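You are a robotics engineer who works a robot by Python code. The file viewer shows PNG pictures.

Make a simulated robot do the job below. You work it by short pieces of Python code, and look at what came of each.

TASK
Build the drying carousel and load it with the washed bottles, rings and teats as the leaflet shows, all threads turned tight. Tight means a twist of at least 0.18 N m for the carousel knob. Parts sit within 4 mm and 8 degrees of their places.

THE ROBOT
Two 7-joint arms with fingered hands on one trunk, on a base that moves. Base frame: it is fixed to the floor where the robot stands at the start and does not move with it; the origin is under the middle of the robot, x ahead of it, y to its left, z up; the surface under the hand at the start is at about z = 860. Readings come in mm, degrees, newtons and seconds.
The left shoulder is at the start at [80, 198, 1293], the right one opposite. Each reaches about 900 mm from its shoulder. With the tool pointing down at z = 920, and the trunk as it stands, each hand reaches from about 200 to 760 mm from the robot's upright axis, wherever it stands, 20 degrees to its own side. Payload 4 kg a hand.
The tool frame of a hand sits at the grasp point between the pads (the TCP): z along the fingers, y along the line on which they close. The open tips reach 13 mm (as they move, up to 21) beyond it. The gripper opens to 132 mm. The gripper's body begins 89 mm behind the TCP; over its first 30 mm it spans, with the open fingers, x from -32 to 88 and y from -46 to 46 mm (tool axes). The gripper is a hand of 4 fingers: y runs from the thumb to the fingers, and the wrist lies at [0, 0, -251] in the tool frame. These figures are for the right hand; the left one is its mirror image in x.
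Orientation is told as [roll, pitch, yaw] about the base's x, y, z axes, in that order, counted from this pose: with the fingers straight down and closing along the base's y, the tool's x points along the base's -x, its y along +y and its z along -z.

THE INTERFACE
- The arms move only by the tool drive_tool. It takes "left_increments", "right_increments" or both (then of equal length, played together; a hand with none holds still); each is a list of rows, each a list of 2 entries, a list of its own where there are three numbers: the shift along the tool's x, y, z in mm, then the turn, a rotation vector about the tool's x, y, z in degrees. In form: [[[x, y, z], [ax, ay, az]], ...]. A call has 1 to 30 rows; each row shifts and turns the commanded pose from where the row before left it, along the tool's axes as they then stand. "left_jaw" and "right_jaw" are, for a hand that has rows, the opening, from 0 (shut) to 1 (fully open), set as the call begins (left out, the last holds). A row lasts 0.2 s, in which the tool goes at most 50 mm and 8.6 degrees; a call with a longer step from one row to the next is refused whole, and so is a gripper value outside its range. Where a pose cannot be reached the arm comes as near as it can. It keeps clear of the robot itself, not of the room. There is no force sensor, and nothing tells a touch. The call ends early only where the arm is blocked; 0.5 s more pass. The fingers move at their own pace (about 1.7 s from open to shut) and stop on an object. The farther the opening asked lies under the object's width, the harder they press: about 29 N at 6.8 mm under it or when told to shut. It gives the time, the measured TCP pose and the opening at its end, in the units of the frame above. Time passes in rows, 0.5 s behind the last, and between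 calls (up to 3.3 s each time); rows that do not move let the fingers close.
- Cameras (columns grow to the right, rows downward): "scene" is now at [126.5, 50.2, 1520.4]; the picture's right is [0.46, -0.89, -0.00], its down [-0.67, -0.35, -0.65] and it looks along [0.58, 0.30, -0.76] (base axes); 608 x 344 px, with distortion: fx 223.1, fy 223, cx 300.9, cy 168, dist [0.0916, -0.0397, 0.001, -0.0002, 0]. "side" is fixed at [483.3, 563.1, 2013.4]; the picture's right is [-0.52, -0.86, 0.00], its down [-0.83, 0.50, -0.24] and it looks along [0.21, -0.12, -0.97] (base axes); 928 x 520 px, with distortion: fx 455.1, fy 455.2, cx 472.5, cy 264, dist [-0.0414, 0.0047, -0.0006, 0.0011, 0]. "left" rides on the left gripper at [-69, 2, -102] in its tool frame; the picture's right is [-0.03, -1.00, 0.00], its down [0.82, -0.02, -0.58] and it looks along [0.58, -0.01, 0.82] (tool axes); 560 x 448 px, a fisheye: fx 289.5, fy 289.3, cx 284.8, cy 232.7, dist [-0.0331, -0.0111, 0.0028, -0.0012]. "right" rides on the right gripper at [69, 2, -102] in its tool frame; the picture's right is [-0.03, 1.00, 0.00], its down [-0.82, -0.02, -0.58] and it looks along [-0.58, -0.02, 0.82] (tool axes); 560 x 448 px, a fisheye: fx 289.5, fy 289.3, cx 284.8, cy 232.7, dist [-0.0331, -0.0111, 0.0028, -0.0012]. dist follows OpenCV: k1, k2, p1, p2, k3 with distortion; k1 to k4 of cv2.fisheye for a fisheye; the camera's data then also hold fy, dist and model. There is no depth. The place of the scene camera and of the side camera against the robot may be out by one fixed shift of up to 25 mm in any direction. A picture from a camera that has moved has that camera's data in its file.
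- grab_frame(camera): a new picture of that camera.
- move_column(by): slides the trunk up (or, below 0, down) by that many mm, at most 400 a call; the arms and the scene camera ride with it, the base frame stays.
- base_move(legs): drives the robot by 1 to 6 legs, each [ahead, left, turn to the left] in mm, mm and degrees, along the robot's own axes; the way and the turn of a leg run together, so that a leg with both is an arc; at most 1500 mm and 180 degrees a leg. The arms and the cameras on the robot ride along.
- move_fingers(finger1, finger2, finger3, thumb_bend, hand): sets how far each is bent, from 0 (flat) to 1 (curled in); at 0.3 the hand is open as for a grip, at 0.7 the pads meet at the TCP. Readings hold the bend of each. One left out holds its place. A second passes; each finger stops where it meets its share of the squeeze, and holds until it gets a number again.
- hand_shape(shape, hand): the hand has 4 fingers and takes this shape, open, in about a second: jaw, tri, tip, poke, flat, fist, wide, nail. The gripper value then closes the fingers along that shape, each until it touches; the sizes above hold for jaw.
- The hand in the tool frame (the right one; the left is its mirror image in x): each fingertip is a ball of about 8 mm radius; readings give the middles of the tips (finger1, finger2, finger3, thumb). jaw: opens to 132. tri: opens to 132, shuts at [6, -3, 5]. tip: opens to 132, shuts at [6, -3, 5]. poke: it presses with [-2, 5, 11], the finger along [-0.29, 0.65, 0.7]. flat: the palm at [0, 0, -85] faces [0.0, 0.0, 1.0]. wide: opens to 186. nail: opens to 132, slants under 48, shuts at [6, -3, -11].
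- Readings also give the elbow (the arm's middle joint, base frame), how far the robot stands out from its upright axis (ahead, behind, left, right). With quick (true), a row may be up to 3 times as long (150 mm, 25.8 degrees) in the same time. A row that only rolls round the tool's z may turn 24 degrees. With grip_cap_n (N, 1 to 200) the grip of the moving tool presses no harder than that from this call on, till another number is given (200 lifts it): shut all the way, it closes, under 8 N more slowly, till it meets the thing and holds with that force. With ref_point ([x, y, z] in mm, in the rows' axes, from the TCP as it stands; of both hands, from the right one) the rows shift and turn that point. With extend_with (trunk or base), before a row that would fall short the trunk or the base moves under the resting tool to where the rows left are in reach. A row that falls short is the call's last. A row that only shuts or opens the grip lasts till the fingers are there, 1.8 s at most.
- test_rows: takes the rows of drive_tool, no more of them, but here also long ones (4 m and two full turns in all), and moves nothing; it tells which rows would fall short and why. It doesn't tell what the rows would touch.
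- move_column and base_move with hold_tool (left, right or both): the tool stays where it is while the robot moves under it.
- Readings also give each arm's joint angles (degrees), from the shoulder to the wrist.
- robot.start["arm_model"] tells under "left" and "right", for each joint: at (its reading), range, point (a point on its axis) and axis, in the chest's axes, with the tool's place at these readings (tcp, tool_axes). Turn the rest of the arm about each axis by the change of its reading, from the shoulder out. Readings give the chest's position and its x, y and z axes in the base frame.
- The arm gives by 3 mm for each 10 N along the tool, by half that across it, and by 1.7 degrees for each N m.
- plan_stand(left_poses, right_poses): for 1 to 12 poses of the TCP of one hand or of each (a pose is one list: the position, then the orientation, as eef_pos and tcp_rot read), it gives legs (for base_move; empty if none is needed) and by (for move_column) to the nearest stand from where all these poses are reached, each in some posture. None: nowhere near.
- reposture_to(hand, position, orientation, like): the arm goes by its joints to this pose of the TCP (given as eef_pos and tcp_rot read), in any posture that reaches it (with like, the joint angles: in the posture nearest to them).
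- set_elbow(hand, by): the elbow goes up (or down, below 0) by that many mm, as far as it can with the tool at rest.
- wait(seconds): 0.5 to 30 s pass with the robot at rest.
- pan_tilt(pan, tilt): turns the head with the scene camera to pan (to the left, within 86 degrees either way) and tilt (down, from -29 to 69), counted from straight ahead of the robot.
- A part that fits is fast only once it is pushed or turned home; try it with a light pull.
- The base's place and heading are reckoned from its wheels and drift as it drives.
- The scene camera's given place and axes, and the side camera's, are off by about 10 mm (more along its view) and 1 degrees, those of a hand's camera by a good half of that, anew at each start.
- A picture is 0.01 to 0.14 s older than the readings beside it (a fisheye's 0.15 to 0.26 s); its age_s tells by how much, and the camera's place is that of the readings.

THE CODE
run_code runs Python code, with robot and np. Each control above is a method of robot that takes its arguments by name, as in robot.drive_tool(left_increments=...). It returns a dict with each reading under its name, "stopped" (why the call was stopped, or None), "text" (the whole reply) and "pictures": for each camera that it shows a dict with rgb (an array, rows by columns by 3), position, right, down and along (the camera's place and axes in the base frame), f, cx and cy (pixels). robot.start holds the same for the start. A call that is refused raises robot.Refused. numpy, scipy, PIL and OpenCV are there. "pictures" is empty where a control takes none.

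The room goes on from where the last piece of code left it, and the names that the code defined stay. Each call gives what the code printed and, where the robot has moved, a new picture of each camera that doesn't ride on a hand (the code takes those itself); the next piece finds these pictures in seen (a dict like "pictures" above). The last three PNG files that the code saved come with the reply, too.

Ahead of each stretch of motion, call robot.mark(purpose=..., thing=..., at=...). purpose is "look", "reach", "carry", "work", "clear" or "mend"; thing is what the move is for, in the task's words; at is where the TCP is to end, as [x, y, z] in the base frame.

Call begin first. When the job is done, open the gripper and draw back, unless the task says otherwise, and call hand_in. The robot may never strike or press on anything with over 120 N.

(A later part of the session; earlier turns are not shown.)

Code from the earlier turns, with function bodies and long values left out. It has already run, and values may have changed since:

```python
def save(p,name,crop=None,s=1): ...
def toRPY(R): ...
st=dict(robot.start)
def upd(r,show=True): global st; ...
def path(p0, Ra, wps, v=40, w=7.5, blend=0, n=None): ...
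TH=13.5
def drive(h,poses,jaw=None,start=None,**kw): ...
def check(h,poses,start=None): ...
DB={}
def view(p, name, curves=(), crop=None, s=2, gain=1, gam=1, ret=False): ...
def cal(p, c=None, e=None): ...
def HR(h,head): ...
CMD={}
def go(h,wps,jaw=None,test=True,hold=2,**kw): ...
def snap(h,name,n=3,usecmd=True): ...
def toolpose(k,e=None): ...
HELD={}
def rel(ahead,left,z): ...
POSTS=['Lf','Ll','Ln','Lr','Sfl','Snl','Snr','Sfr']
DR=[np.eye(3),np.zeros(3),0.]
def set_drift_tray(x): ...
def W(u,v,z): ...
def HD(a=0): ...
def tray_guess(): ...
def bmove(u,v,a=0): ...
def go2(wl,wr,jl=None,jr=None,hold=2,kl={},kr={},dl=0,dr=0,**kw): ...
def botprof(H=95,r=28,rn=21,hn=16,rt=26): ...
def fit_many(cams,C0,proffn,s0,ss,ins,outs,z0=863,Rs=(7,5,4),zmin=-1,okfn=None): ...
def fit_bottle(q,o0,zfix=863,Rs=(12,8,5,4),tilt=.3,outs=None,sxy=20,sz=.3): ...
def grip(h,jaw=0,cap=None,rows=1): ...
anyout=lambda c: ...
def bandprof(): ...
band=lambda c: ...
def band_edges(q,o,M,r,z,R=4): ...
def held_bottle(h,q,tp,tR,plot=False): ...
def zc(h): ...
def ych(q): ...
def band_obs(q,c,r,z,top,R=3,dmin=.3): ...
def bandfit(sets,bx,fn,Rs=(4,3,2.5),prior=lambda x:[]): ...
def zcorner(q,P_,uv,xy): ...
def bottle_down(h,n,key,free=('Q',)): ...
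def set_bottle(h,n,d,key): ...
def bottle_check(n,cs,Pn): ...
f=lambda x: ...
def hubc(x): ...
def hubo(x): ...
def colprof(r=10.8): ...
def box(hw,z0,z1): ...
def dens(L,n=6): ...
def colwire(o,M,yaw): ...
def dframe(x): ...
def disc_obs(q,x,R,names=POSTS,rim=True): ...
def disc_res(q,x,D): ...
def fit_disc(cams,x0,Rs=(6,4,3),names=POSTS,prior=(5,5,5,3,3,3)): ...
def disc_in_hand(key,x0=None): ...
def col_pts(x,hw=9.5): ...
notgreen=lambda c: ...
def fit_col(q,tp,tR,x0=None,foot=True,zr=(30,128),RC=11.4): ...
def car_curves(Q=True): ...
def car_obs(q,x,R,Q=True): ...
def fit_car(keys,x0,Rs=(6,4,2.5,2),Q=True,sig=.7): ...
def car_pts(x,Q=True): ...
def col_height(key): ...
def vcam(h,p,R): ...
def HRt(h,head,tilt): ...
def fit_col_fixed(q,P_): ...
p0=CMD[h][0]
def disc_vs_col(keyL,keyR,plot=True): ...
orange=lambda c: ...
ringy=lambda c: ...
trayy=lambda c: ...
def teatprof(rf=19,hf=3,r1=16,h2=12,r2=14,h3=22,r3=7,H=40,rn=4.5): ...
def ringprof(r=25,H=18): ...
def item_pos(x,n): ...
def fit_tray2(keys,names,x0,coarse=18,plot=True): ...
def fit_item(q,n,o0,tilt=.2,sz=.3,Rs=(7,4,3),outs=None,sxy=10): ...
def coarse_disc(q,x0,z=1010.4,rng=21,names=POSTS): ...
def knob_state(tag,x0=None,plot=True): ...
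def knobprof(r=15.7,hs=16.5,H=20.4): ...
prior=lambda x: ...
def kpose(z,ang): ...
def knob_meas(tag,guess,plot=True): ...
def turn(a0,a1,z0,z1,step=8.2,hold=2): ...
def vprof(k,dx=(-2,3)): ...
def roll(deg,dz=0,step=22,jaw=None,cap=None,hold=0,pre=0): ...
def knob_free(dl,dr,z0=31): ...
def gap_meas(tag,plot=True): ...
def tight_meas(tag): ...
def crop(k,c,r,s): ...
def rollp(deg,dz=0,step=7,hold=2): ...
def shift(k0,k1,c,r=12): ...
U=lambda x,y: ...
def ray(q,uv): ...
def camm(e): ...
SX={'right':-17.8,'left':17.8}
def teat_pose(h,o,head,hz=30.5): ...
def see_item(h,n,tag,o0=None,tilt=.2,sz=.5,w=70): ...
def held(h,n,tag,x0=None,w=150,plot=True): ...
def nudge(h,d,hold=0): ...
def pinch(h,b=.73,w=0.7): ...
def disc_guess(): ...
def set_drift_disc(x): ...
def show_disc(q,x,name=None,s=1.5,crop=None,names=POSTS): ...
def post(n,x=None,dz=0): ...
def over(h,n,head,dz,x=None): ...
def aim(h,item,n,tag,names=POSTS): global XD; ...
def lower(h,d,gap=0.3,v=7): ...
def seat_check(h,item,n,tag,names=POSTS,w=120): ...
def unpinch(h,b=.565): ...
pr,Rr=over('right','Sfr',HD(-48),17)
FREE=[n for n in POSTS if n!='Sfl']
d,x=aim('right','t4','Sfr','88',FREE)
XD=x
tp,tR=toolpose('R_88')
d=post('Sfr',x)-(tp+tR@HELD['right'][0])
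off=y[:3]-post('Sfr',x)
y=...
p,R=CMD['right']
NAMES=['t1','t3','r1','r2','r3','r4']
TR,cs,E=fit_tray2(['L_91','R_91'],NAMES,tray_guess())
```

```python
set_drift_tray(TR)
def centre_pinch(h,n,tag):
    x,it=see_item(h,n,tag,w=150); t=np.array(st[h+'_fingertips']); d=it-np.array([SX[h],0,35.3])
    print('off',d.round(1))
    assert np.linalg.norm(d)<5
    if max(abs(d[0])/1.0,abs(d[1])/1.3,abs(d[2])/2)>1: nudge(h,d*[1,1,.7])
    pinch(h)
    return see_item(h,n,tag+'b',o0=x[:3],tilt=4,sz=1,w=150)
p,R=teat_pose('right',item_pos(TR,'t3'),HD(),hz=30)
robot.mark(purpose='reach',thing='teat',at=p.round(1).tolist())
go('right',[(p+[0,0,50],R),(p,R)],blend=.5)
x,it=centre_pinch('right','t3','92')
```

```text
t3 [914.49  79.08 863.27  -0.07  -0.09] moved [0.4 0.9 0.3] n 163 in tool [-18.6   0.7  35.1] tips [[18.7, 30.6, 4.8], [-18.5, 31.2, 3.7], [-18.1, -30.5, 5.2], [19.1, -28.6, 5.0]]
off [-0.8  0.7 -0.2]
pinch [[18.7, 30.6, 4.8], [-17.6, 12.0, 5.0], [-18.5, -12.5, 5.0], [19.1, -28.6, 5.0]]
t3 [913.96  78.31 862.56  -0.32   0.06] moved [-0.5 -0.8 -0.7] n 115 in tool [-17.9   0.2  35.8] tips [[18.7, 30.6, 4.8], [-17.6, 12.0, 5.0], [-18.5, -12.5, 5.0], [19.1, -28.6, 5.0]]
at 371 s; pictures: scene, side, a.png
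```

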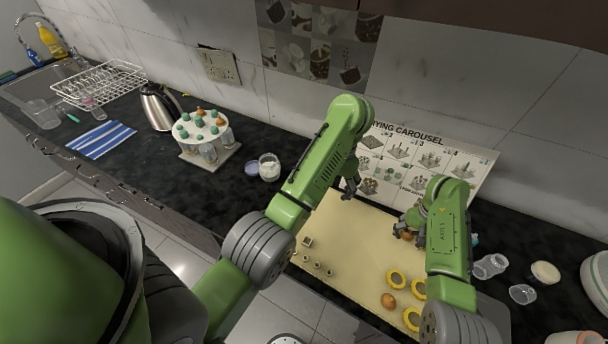

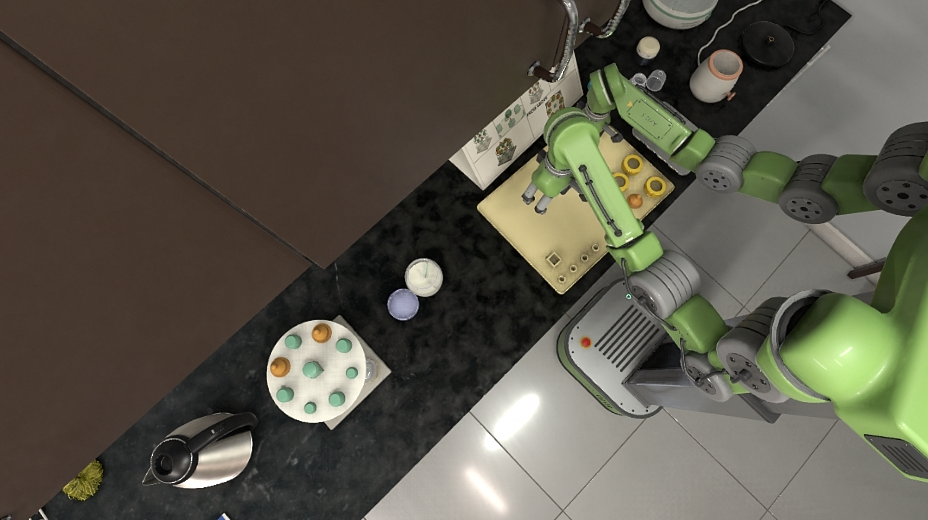

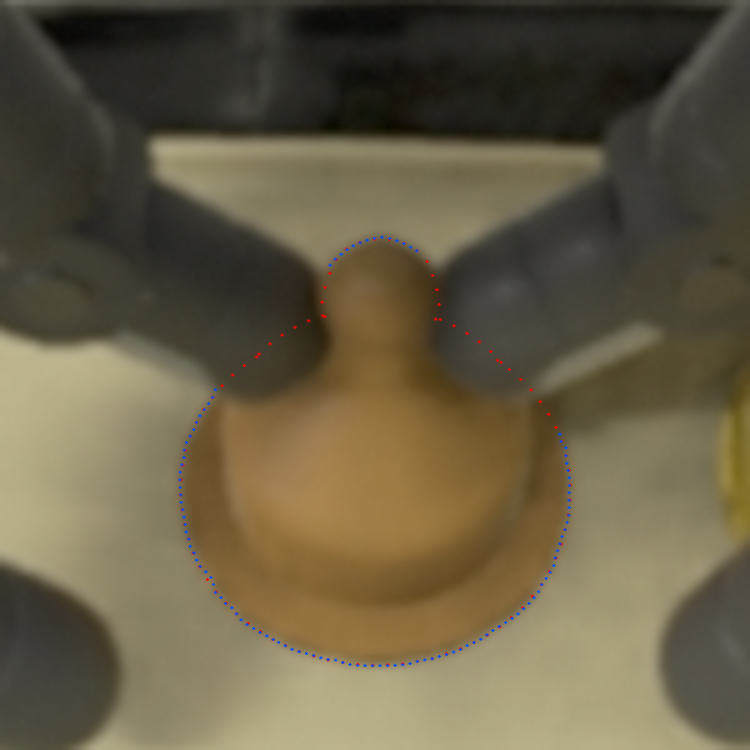

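```python
pl,Rl=teat_pose('left',item_pos(TR,'t1'),HD(),hz=30); pl=pl+[0,1.2,1]
p,R=CMD['right']
robot.mark(purpose='reach',thing='teat',at=pl.round(1).tolist())
go2([(pl+[0,0,55],Rl),(pl,Rl)],[(p+[0,0,12],R),(p+[0,0,110],R),(W(755,-400,1075),R)],kl=dict(blend=.5),kr=dict(blend=.5,v=35),dl=3,dr=1)
a=held('right','t3','93',it); save(a,'b.png')
x,itl=centre_pinch('left','t1','93')
```

```text
right holds t3 [-17.2   0.4  35.1] axis [-0.04 -0.   -1.  ] n 108 [[18.7, 30.6, 4.8], [-17.6, 12.0, 5.0], [-18.5, -12.5, 5.0], [19.1, -28.6, 5.0]]
t1 [694.17  11.98 864.12   0.07  -0.  ] moved [0.8 2.6 1.1] n 127 in tool [18.3 -1.2 34.7] tips [[-18.7, 33.6, 5.3], [17.5, 31.6, 5.5], [18.2, -31.3, 4.3], [-18.6, -32.9, 5.2]]
off [ 0.5 -1.2 -0.6]
pinch [[-18.7, 33.6, 5.3], [18.8, 11.9, 5.6], [18.1, -12.0, 4.6], [-18.6, -32.9, 5.2]]
t1 [693.36   9.97 865.34  -0.12  -0.82] moved [-0.8 -2.   1.2] n 89 in tool [16.6  0.4 33.8] tips [[-18.7, 33.6, 5.3], [18.8, 11.9, 5.6], [18.1, -12.0, 4.6], [-18.6, -32.9, 5.2]]
at 377 s; pictures: scene, side, b.png, a.png
```

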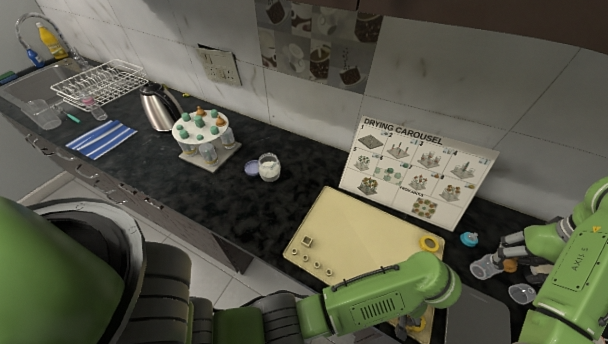

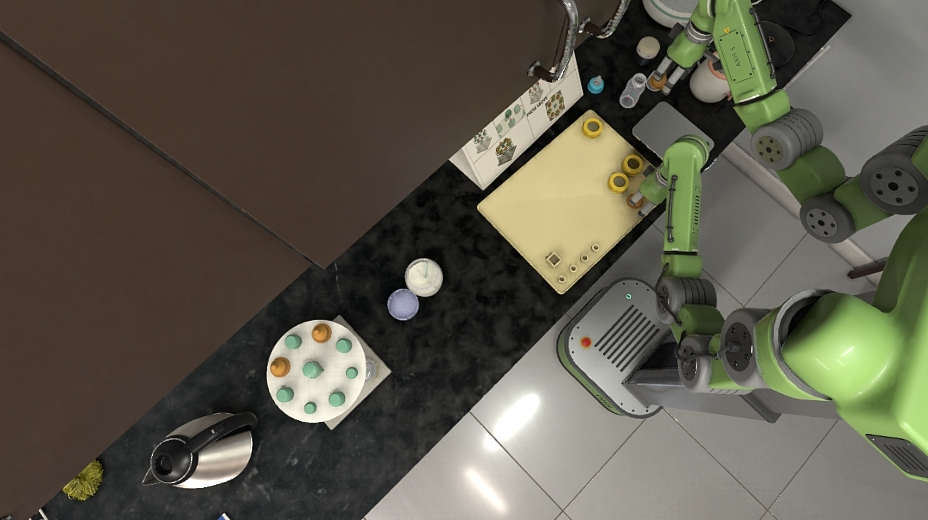

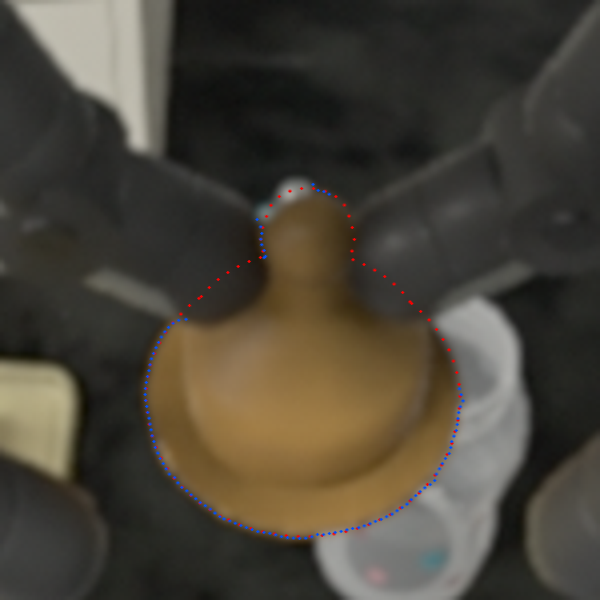

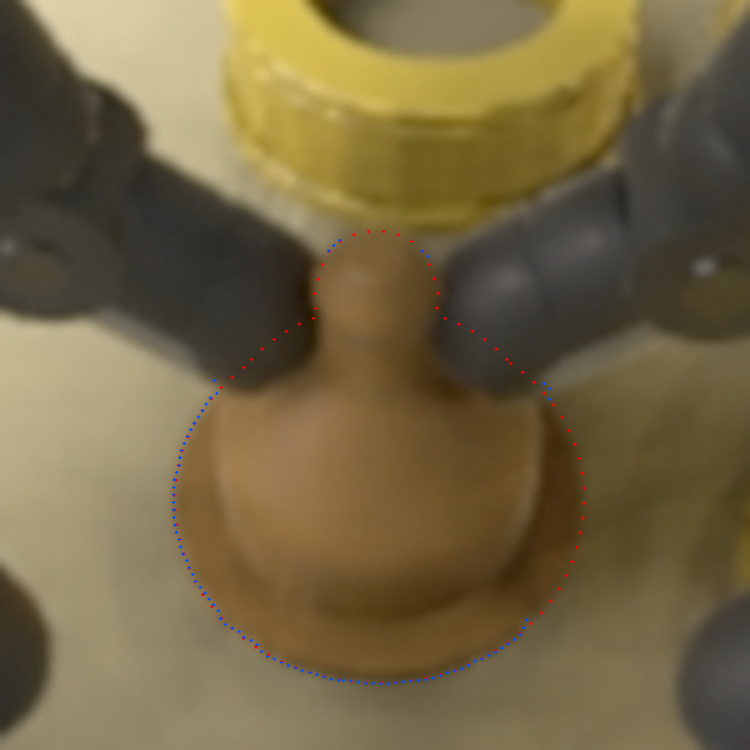

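```python
p,R=CMD['left']
robot.mark(purpose='carry',thing='teats',at=W(778,744,1050).round(0).tolist())
go2([(p+[0,0,12],R),(p+[0,0,80],R),(rel(505,85,1095),HR('left',HD(-20)))],[(rel(515,-190,1095),HR('right',HD(15)))],kl=dict(blend=.6,v=38),dr=5,hold=0)
bmove(240,640); upd(robot.wait(seconds=.5))
a=held('left','t1','94',np.array([17.5,0,34.8])); b=held('right','t3','94',np.array([-17.8,0,35.7])); save(np.hstack([a,b]),'b.png')
FREE=[n for n in POSTS if n not in('Sfl','Sfr')]
def find_disc(tag,names):
    global XD
    ql,qr=cal(DB['L_'+tag]),cal(DB['R_'+tag])
    c=coarse_disc(ql,disc_guess(),names=names); print(disc_guess(),c)
    XD=fit_disc([ql,qr],np.r_[c[:2],1010.6,0,0,c[2]],prior=(5,5,2,.3,.3,3),names=names); print(XD)
    save(np.hstack([show_disc(ql,XD,names=names),show_disc(qr,XD,names=names)]),'a.png')
find_disc('94',FREE)
```

```text
base [248.86 642.35] -0.8 t 384.8
left holds t1 [16.9  0.4 35. ] axis [ 0.   -0.01 -1.  ] n 146 [[-18.7, 33.6, 5.3], [17.7, 11.1, 4.5], [18.1, -12.0, 4.6], [-18.6, -32.9, 5.2]]
right holds t3 [-17.5   0.2  34.7] axis [-0.    0.04 -1.  ] n 93 [[18.7, 30.6, 4.8], [-17.6, 12.0, 5.0], [-18.5, -12.5, 5.0], [19.1, -28.6, 5.0]]
[606.81 920.26  16.28] [617.81 913.26  16.28]
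disc n [163, 88] med 0.2
[ 617.11  912.86 1011.18   -0.01   -0.05   16.47]
at 385 s; pictures: scene, side, b.png, a.png
```

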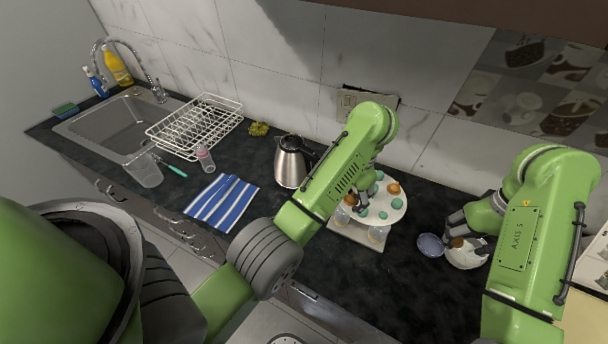

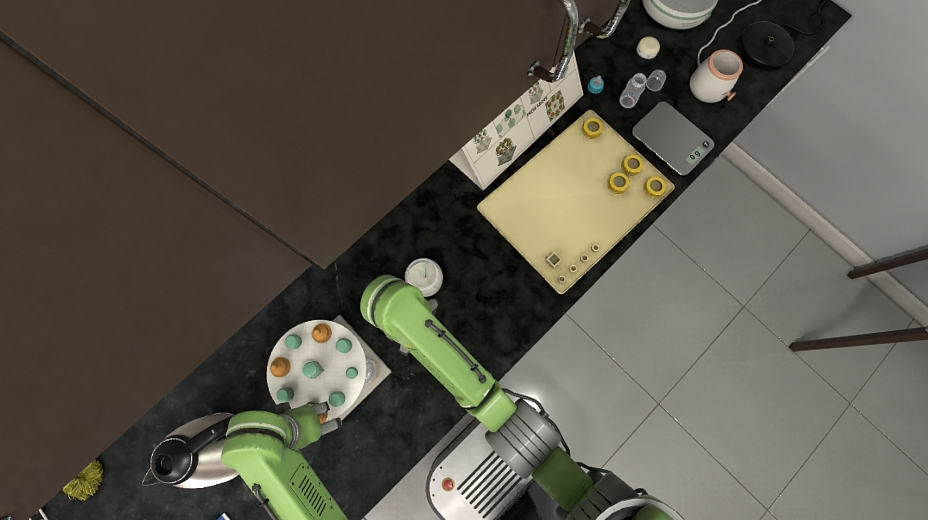

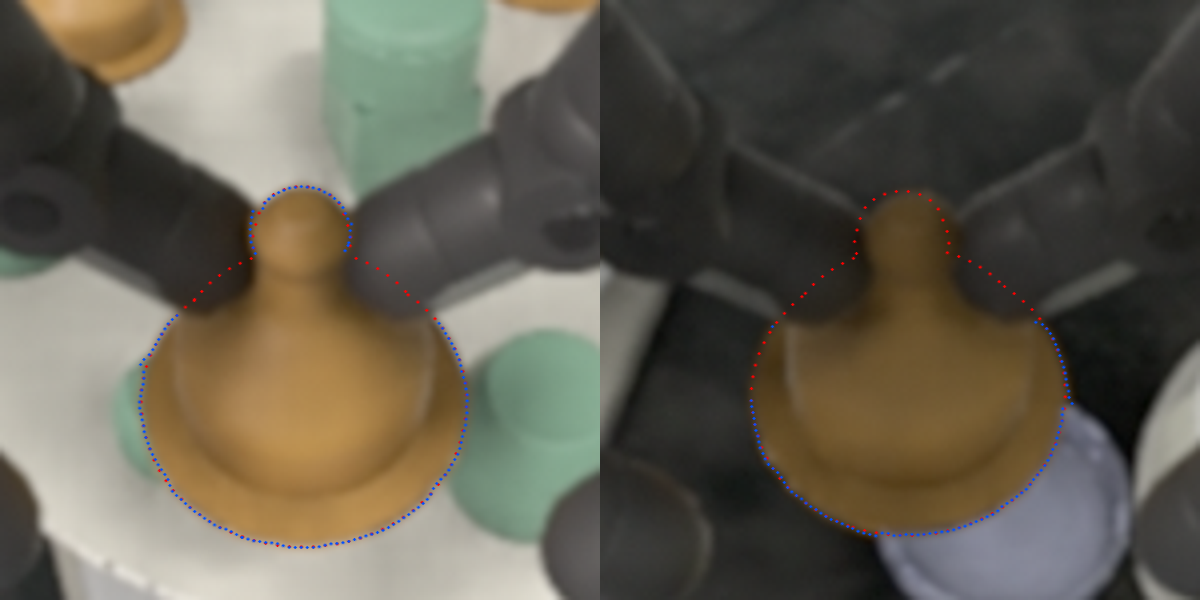

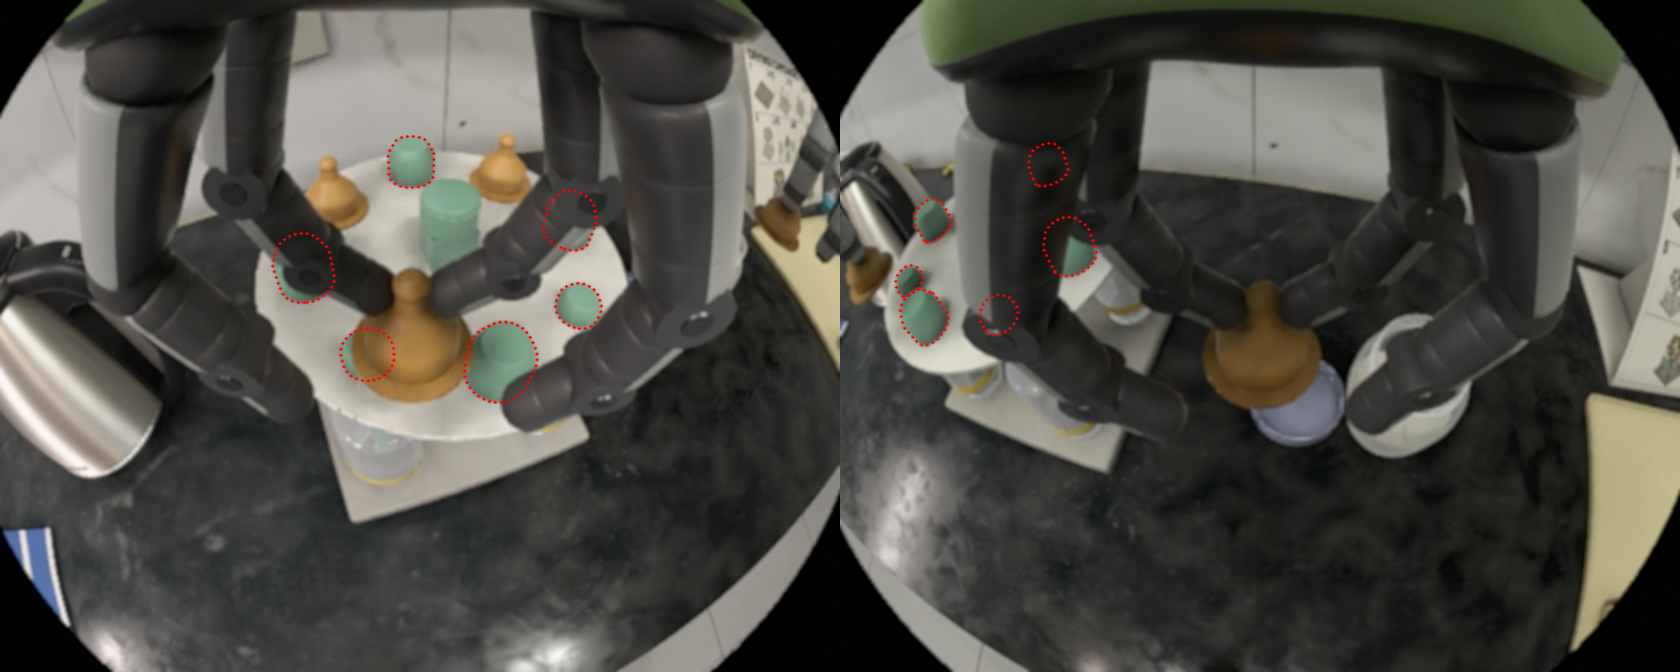

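```python
set_drift_disc(XD)
XD=fit_disc([cal(DB['L_94'])],XD,Rs=(4,3),names=FREE,prior=(5,5,1,.3,.3,.5)); print(XD)
tp,tR=toolpose('L_94'); p0,R=CMD['left']; d=post('Snl')-(tp+tR@HELD['left'][0]); print(d)
robot.mark(purpose='carry',thing='teat',at=(p0+d).round(1).tolist())
p=p0+d-[0,0,.3]
PP=path(p0,R,[(p+[0,0,16],R)],v=18)+[(p+[0,0,z],R) for z in (11,6,2,0,0)]
assert check('left',PP,(p0,R)); drive('left',PP,start=(p0,R)); CMD['left']=(p,R)
def settle(h,item,n,tag,names,at):
    y=seat_check(h,item,n,tag,names); key=h[0].upper()+'_'+tag
    off=y[:3]-post(n,fit_disc([cal(DB[key])],XD,Rs=(7,4,3),names=names,prior=(5,5,2,.3,.3,.5)))
    if abs(off[2])<2.5 and np.hypot(*y[3:5])<5:
        robot.mark(purpose='clear',thing='teat',at=at)
        unpinch(h); y=seat_check(h,item,n,tag+'b',names,w=160)
settle('left','t1','Snl','95',FREE,W(765,800,1085).round(0).tolist())
```

```text
disc n [161] med 0.15
[ 616.9   912.94 1011.55   -0.      0.06   16.41]
Traceback (most recent call last):
  File "code147", line 3, in <module>
    tp,tR=toolpose('L_94'); p0,R=CMD['left']; d=post('Snl')-(tp+tR@HELD['left'][0]); print(d)
                                 ~~~^^^^^^^^
KeyError: 'left'
at 385 s; pictures: none, as the robot has not moved
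```

```python
CMD['left']=toolpose('L_94'); CMD['right']=toolpose('R_94')
tp,tR=toolpose('L_94'); p0,R0=CMD['left']; R=HR('left',HD(-21)); p=post('Snl')-R@HELD['left'][0]-[0,0,.3]; print(p-p0)
robot.mark(purpose='carry',thing='teat',at=p.round(1).tolist())
PP=path(p0,R0,[(p+[0,0,16],R)],v=18)+[(p+[0,0,z],R) for z in (11,6,2,0,0)]
assert check('left',PP,(p0,R0)); drive('left',PP,start=(p0,R0)); CMD['left']=(p,R)
def settle(h,item,n,tag,names,at):
    y=seat_check(h,item,n,tag,names); key=h[0].upper()+'_'+tag
    off=y[:3]-post(n,fit_disc([cal(DB[key])],XD,Rs=(7,4,3),names=names,prior=(5,5,2,.3,.3,.5)))
    if abs(off[2])<2.5 and np.hypot(*y[3:5])<5:
        robot.mark(purpose='clear',thing='teat',at=at)
        unpinch(h); y=seat_check(h,item,n,tag+'b',names,w=160)
settle('left','t1','Snl','95',FREE,W(765,800,1085).round(0).tolist())
```

```text
[ 54.3   20.93 -42.99]
left left hand would fall short: row 23, 24, 25 (row 23: joint 6, 7 at its end (1 is at the shoulder); short by 2.0 mm and 5.0 degrees; another posture of the arm reaches the last pose; with extend_with the robot looks for a place from which the rows are in reach)
Traceback (most recent call last):
  File "code148", line 5, in <module>
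    assert check('left',PP,(p0,R0)); drive('left',PP,start=(p0,R0)); CMD['left']=(p,R)
           ~~~~~^^^^^^^^^^^^^^^^^^^
AssertionError
at 385 s; pictures: scene, side
```

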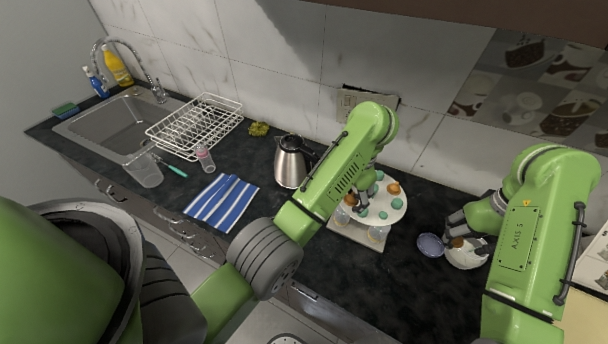

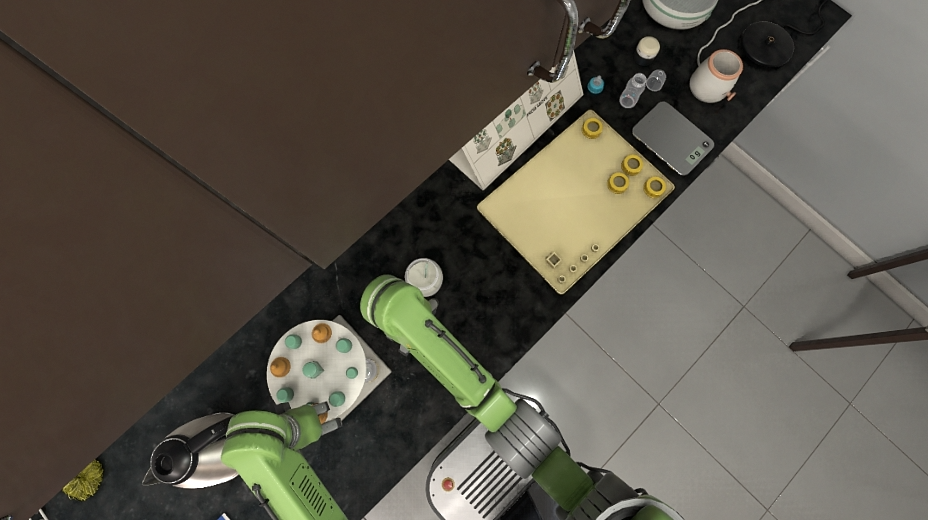

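```python
print(toRPY(R0),toRPY(R),HD(),st['left_tcp_rot'],st['left_eef_pos'],p0,post('Snl'),HELD['left'],DR[2],TH)
print(len(PP),[np.round(toRPY(b)[2]) for a,b in PP])
```

```text
[ 0.21 -0.    0.  ] [  0.21  -0.   179.43] 20.43104719408074 [-0.1, 0.1, 179.9] [509.5, 930.0, 1092.6] [ 509.24  929.75 1093.24] [ 546.61  951.24 1015.62] (array([16.85,  0.42, 34.97]), array([ 0.  , -0.01, -1.  ])) 6.93104719408074 13.5
30 [np.float64(4.0), np.float64(12.0), np.float64(19.0), np.float64(27.0), np.float64(34.0), np.float64(41.0), np.float64(49.0), np.float64(56.0), np.float64(64.0), np.float64(71.0), np.float64(79.0), np.float64(86.0), np.float64(94.0), np.float64(101.0), np.float64(109.0), np.float64(116.0), np.float64(124.0), np.float64(131.0), np.float64(139.0), np.float64(146.0), np.float64(154.0), np.float64(161.0), np.float64(169.0), np.float64(176.0), np.float64(179.0), np.float64(179.0), np.float64(179.0), np.float64(179.0), np.float64(179.0), np.float64(179.0)]
at 385 s; pictures: none, as the robot has not moved
```

```python
R0=np.diag([-1.,1,-1])
import types,dis
used={}
def gl(co):
    s={i.argval for i in dis.get_instructions(co) if i.opname=='LOAD_GLOBAL'}
    for k in co.co_consts:
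        if isinstance(k,types.CodeType): s|=gl(k)
    return s
for n_,f_ in list(globals().items()):
    if isinstance(f_,types.FunctionType) and f_.__globals__ is globals():
        for g_ in gl(f_.__code__):
            if g_ in globals() and not callable(globals()[g_]) and not isinstance(globals()[g_],types.ModuleType): used.setdefault(g_,[]).append(n_)
print({k:v[:4] for k,v in used.items()})
p0,Ra=CMD['left']; R=HR('left',HD(-21)); p=post('Snl')-R@HELD['left'][0]-[0,0,.3]; print(p-p0,toRPY(R),toRPY(Ra))
assert np.linalg.norm(p-p0)<60 and abs((toRPY(R)[2]-toRPY(Ra)[2]+180)%360-180)<3
robot.mark(purpose='carry',thing='teat',at=p.round(1).tolist())
PP=path(p0,Ra,[(p+[0,0,16],R)],v=18)+[(p+[0,0,z],R) for z in (11,6,2,0,0)]
assert check('left',PP,(p0,Ra)); drive('left',PP,start=(p0,Ra)); CMD['left']=(p,R)
def settle(h,item,n,tag,names,at):
    y=seat_check(h,item,n,tag,names); key=h[0].upper()+'_'+tag
    off=y[:3]-post(n,fit_disc([cal(DB[key])],XD,Rs=(7,4,3),names=names,prior=(5,5,2,.3,.3,.5)))
    if abs(off[2])<2.5 and np.hypot(*y[3:5])<5:
        robot.mark(purpose='clear',thing='teat',at=at)
        unpinch(h); y=seat_check(h,item,n,tag+'b',names,w=160)
settle('left','t1','Snl','95',FREE,W(765,800,1085).round(0).tolist())
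```

```text
{'R0': ['RPY', 'toRPY'], 'st': ['upd', 'pose', 'show', 'leg_to'], 'P': ['campose'], 'pose0': ['campose'], 'TH': ['uv2', 'xy2', 'pre', 'HD'], 'robot': ['drive', 'grab', 'drive2', 'check'], 'AM': ['fk', 'ik', 'env'], 'CMD': ['snap', 'go', 'go2', 'bmove'], 'MNT': ['snap', 'toolcam', 'toolof', 'vcam'], 'DB': ['snap', 'toolcam', 'camof', 'collect'], 'CAL': ['cal'], 'ob': ['add', 'res', 'res2'], 'DO': ['post', 'disc_obs', 'disc_res', 'disc_vs_col'], 'XD': ['post', 'knob_state', 'aim', 'seat_check'], 'views': ['unpack', 'camof', 'res', 'collect'], 'tipobs': ['res'], 'NX': ['collect', 'res2', 'addview', 'runBA'], 'shk': ['collect', 'res2', 'runBA'], 'sh0': ['res2'], 'xx': ['addview', 'runBA'], 'g': ['runBA'], 'SH': ['runBA'], 'X': ['runBA'], 'SOCK': ['plate_curves', 'sock', 'car_curves'], 'PS': ['fit_plate', 'sock', 'measure_peg', 'loc_plate'], 'PLT': ['sock', 'measure_peg', 'peg_height', 'loc_plate'], 'HELD': ['upright', 'tcp_for', 'held_bottle', 'bottle_down'], 'DISC': ['tray_T', 'tray_guess', 'back', 'hubc'], 'O': ['fit_tray'], 'DR': ['set_drift_tray', 'set_drift_plate', 'W', 'unW'], 'PLT0': ['set_drift_plate', 'plate_guess'], 'BS': ['fit_bottle', 'held_bottle'], 'bx': ['bottle_down', 'bottle_check', 'car_curves'], 'ZF': ['bottle_down', 'set_bottle'], 'BOFF': ['car_curves'], 'Pn': ['col_height'], 'COLX': ['disc_vs_col'], 'PL35': ['disc_vs_col'], 'POSTS': ['disc_vs_col'], 'ITEMS': ['item_pos', 'fit_tray2', 'fit_item', 'see_item'], 'KS': ['prior'], 'k0': ['prior'], 'AX': ['kpose'], 'R1': ['kpose'], 'HK': ['kpose', 'knob_meas'], 'AK': ['knob_meas'], 'h': ['turn', 'roll', 'gap_meas', 'tight_meas'], 'cr': ['vprof'], 'pf': ['knob_free'], 'RP': ['rollp'], 'tp': ['camm'], 'q': ['camm'], 'SX': ['teat_pose', 'centre_pinch'], 'TR': ['see_item'], 'DYAW': ['disc_guess', 'set_drift_disc']}
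[ 20.53  22.08 -42.95] [  0.     0.   179.43] [ -0.1    0.12 179.87]
disc n [114] med 0.16
SEAT t1 Snl off [-0.2 -0.8 -0.2] tilt [-0.6  0.3] n 147 [[-18.7, 33.6, 5.3], [17.7, 11.1, 4.5], [18.1, -12.0, 4.6], [-18.6, -32.9, 5.2]]
disc n [114] med 0.16
unpinch [[-18.7, 33.6, 5.3], [17.3, 26.6, 4.4], [18.0, -26.2, 5.1], [-18.6, -32.9, 5.2]]
disc n [120] med 0.17
SEAT t1 Snl off [-0.5 -0.2 -0.3] tilt [-0.3  0.4] n 158 [[-18.7, 33.6, 5.3], [17.3, 26.6, 4.4], [18.0, -26.2, 5.1], [-18.6, -32.9, 5.2]]
at 389 s; pictures: scene, side, a.png
```

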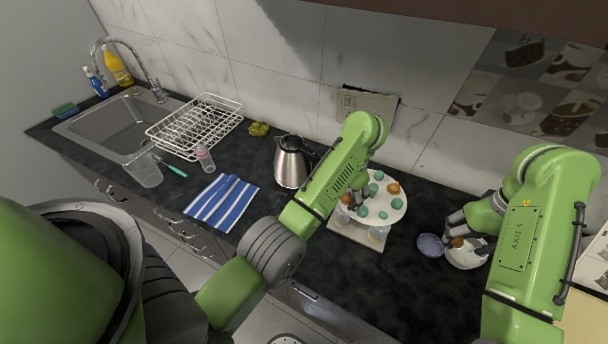

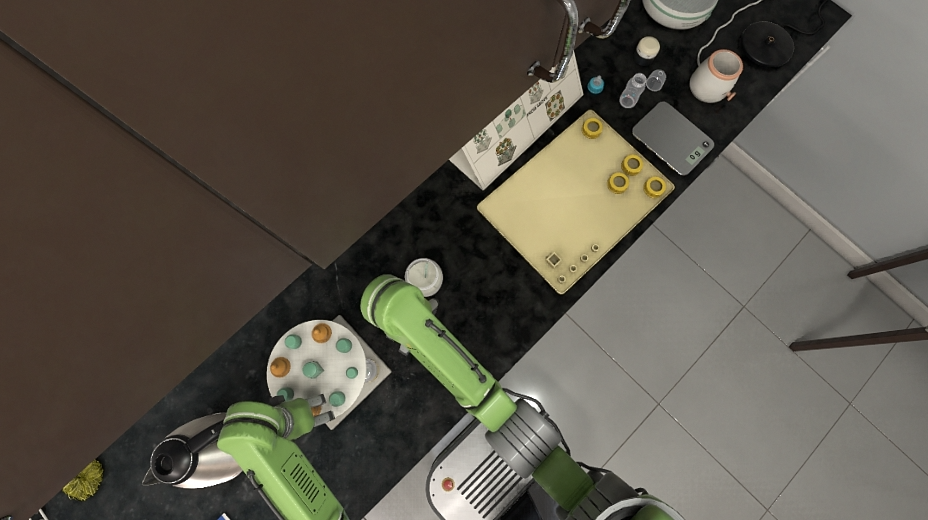

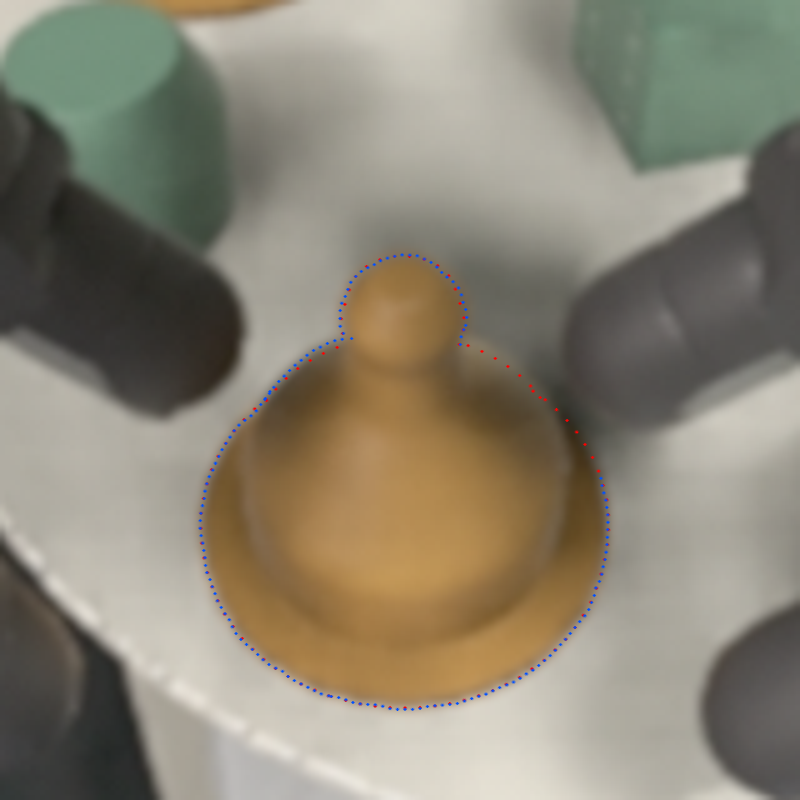

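```python
p,R=CMD['left']; HELD['right']=(np.array([-17.8,0,35.6]),HELD['right'][1]); pr,Rr=over('right','Snr',HD(20),17)
robot.mark(purpose='carry',thing='teat',at=(pr-[0,0,17]).round(1).tolist())
go2([(p+[0,0,33],R),(rel(520,170,1084),HR('left',HD(-10)))],[(np.r_[pr[:2],1088],Rr),(pr,Rr)],kl=dict(blend=.4,v=30),kr=dict(blend=.5,v=35),dr=2)
FREE=[n for n in POSTS if n not in('Sfl','Sfr','Snl')]
d,x=aim('right','t3','Snr','96',FREE)
```

```text
right holds t3 [-18.7   0.   36.6] axis [ 0. -0. -1.] n 99 [[18.7, 30.6, 4.8], [-17.6, 12.0, 5.0], [-18.5, -12.5, 5.0], [19.1, -28.6, 5.0]]
disc n [70] med 0.15
disc [ 616.4   912.5  1010.92   -0.1     0.24   16.77] to post [ -0.69  -0.72 -16.52] tilt 0.4
at 392 s; pictures: scene, side, a.png
```

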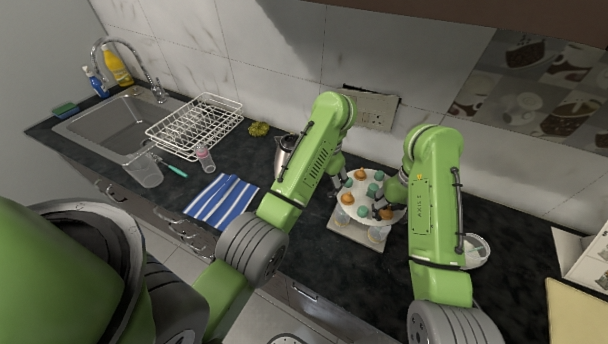

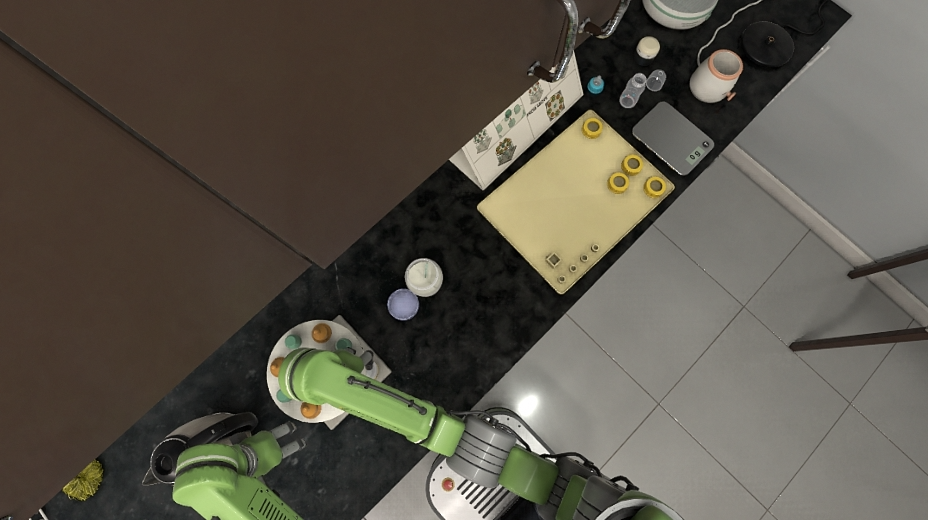

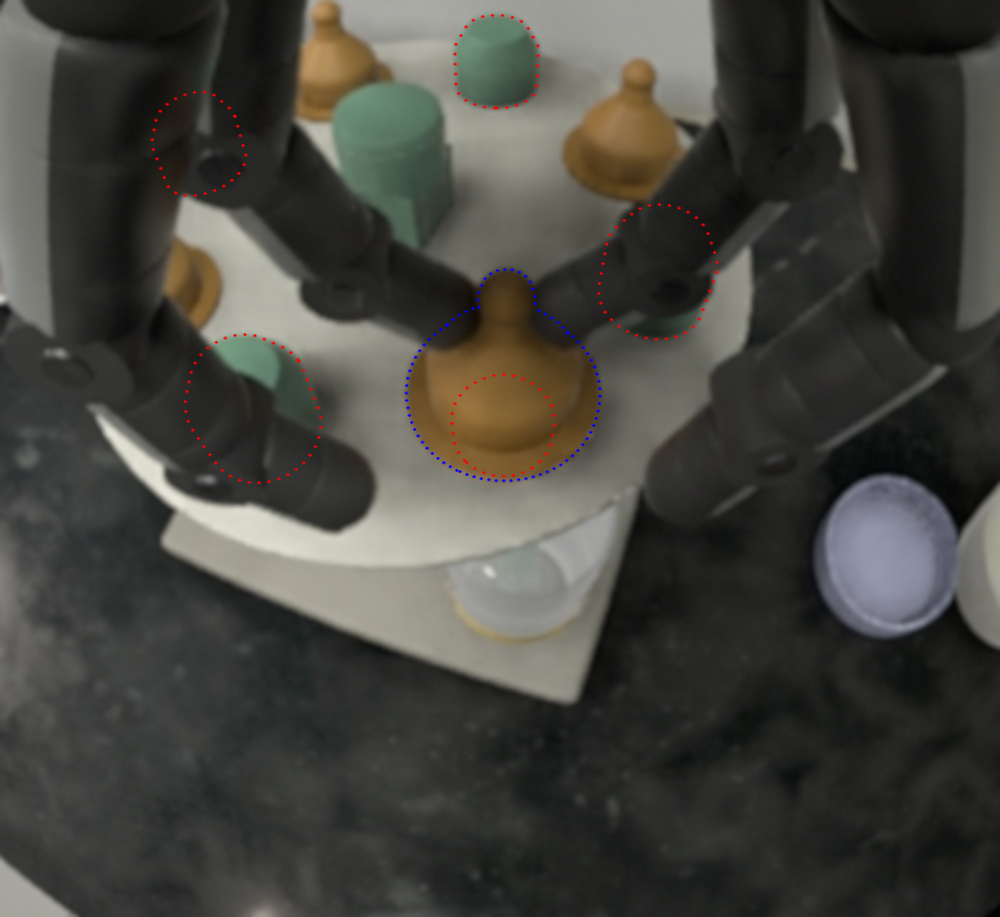

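```python
XD=x
lower('right',d+[0.3,0.2,-.5],gap=-.3)
settle('right','t3','Snr','97',FREE,W(760,470,1085).round(0).tolist())
```

```text
disc n [82] med 0.09
SEAT t3 Snr off [ 0.4 -0.2  0.8] tilt [0.5 0.1] n 111 [[18.7, 30.6, 4.8], [-17.6, 12.0, 5.0], [-18.5, -12.5, 5.0], [19.1, -28.6, 5.0]]
disc n [82] med 0.09
unpinch [[18.7, 30.6, 4.8], [-17.6, 26.2, 4.3], [-18.2, -26.5, 5.5], [19.1, -28.6, 5.0]]
disc n [76] med 0.13
SEAT t3 Snr off [ 0.7 -0.6 -1.1] tilt [-0.2 -0.1] n 117 [[18.7, 30.6, 4.8], [-17.6, 26.2, 4.3], [-18.2, -26.5, 5.5], [19.1, -28.6, 5.0]]
at 394 s; pictures: scene, side, a.png
```

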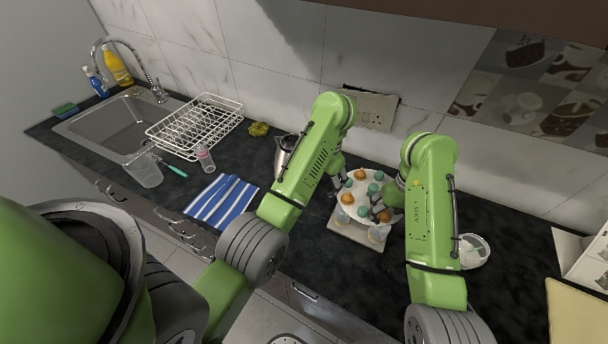

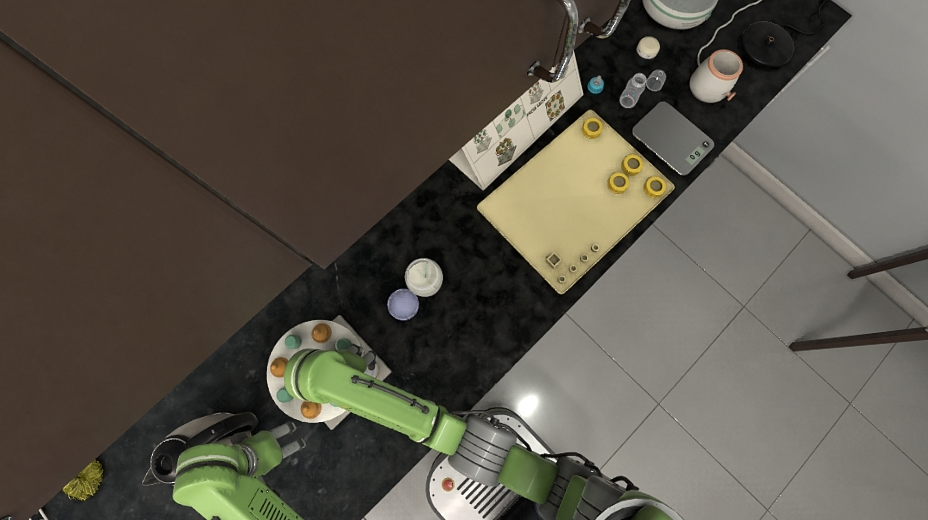

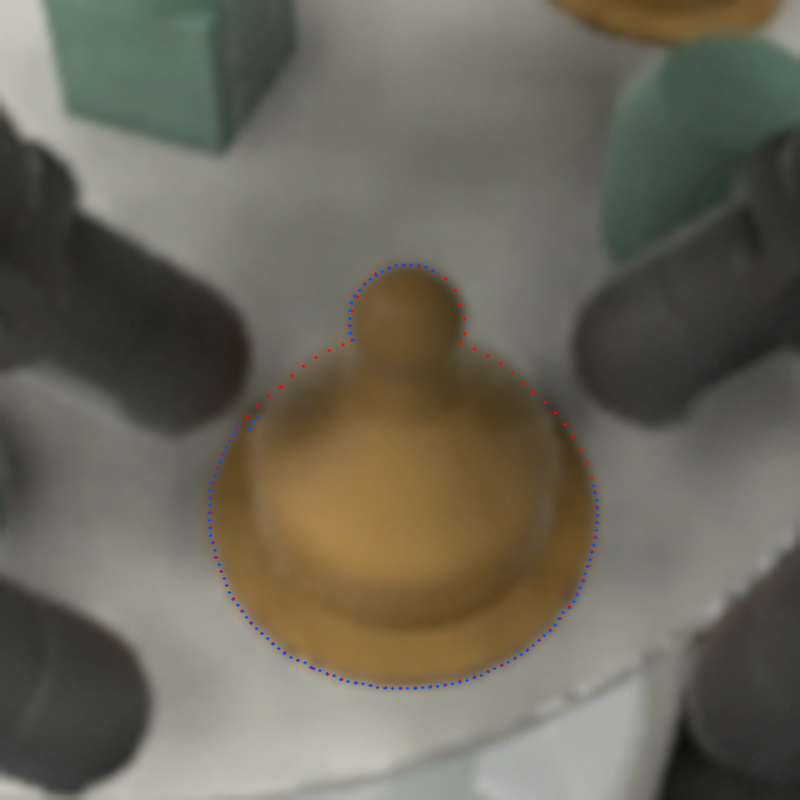

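```python
def backp(key,uvu,xpl):
    qq=cal(DB[key]); tp_,tR_=toolpose(key); d_=tR_.T@ray(qq,(559-uvu[0],447-uvu[1])); o_=tR_.T@(qq['position']-tp_)
    return (o_+d_*(xpl-o_[0])/d_[0]).round(1)
for nme,uvu,xp in [('near distal L',(162,273.2),26.5),('near mid L',(106.4,226),27.5),('near distal R',(390,264.8),27),('far distal L',(80+343/2.5,80+297/2.5),-9.5),('far mid L',(80+220/2.5,80+163/2.5),-8.5),('far distal R',(80+672/2.5,80+288/2.5),-9.5),('far mid R',(80+797/2.5,80+160/2.5),-8.5)]:
    print(nme,backp('R_96',uvu,xp))
q_=snap('left','L_98'); view(q_,'a.png',s=2,gam=.7)
view(cal(DB['L_70']),'b.png',crop=(220,0,360,190),s=5,gam=.7)
view(cal(DB['L_67']),'c.png',crop=(200,0,380,190),s=5,gam=.7)
```

```text
near distal L [ 26.5  45.5 -13.3]
near mid L [ 27.5  51.6 -46. ]
near distal R [ 27.  -36.  -17.6]
far distal L [ -9.5  28.2 -10.6]
far mid L [ -8.5  41.2 -42.6]
far distal R [ -9.5 -28.  -11.5]
far mid R [ -8.5 -41.3 -42.3]
at 394 s; pictures: a.png, b.png, c.png
```

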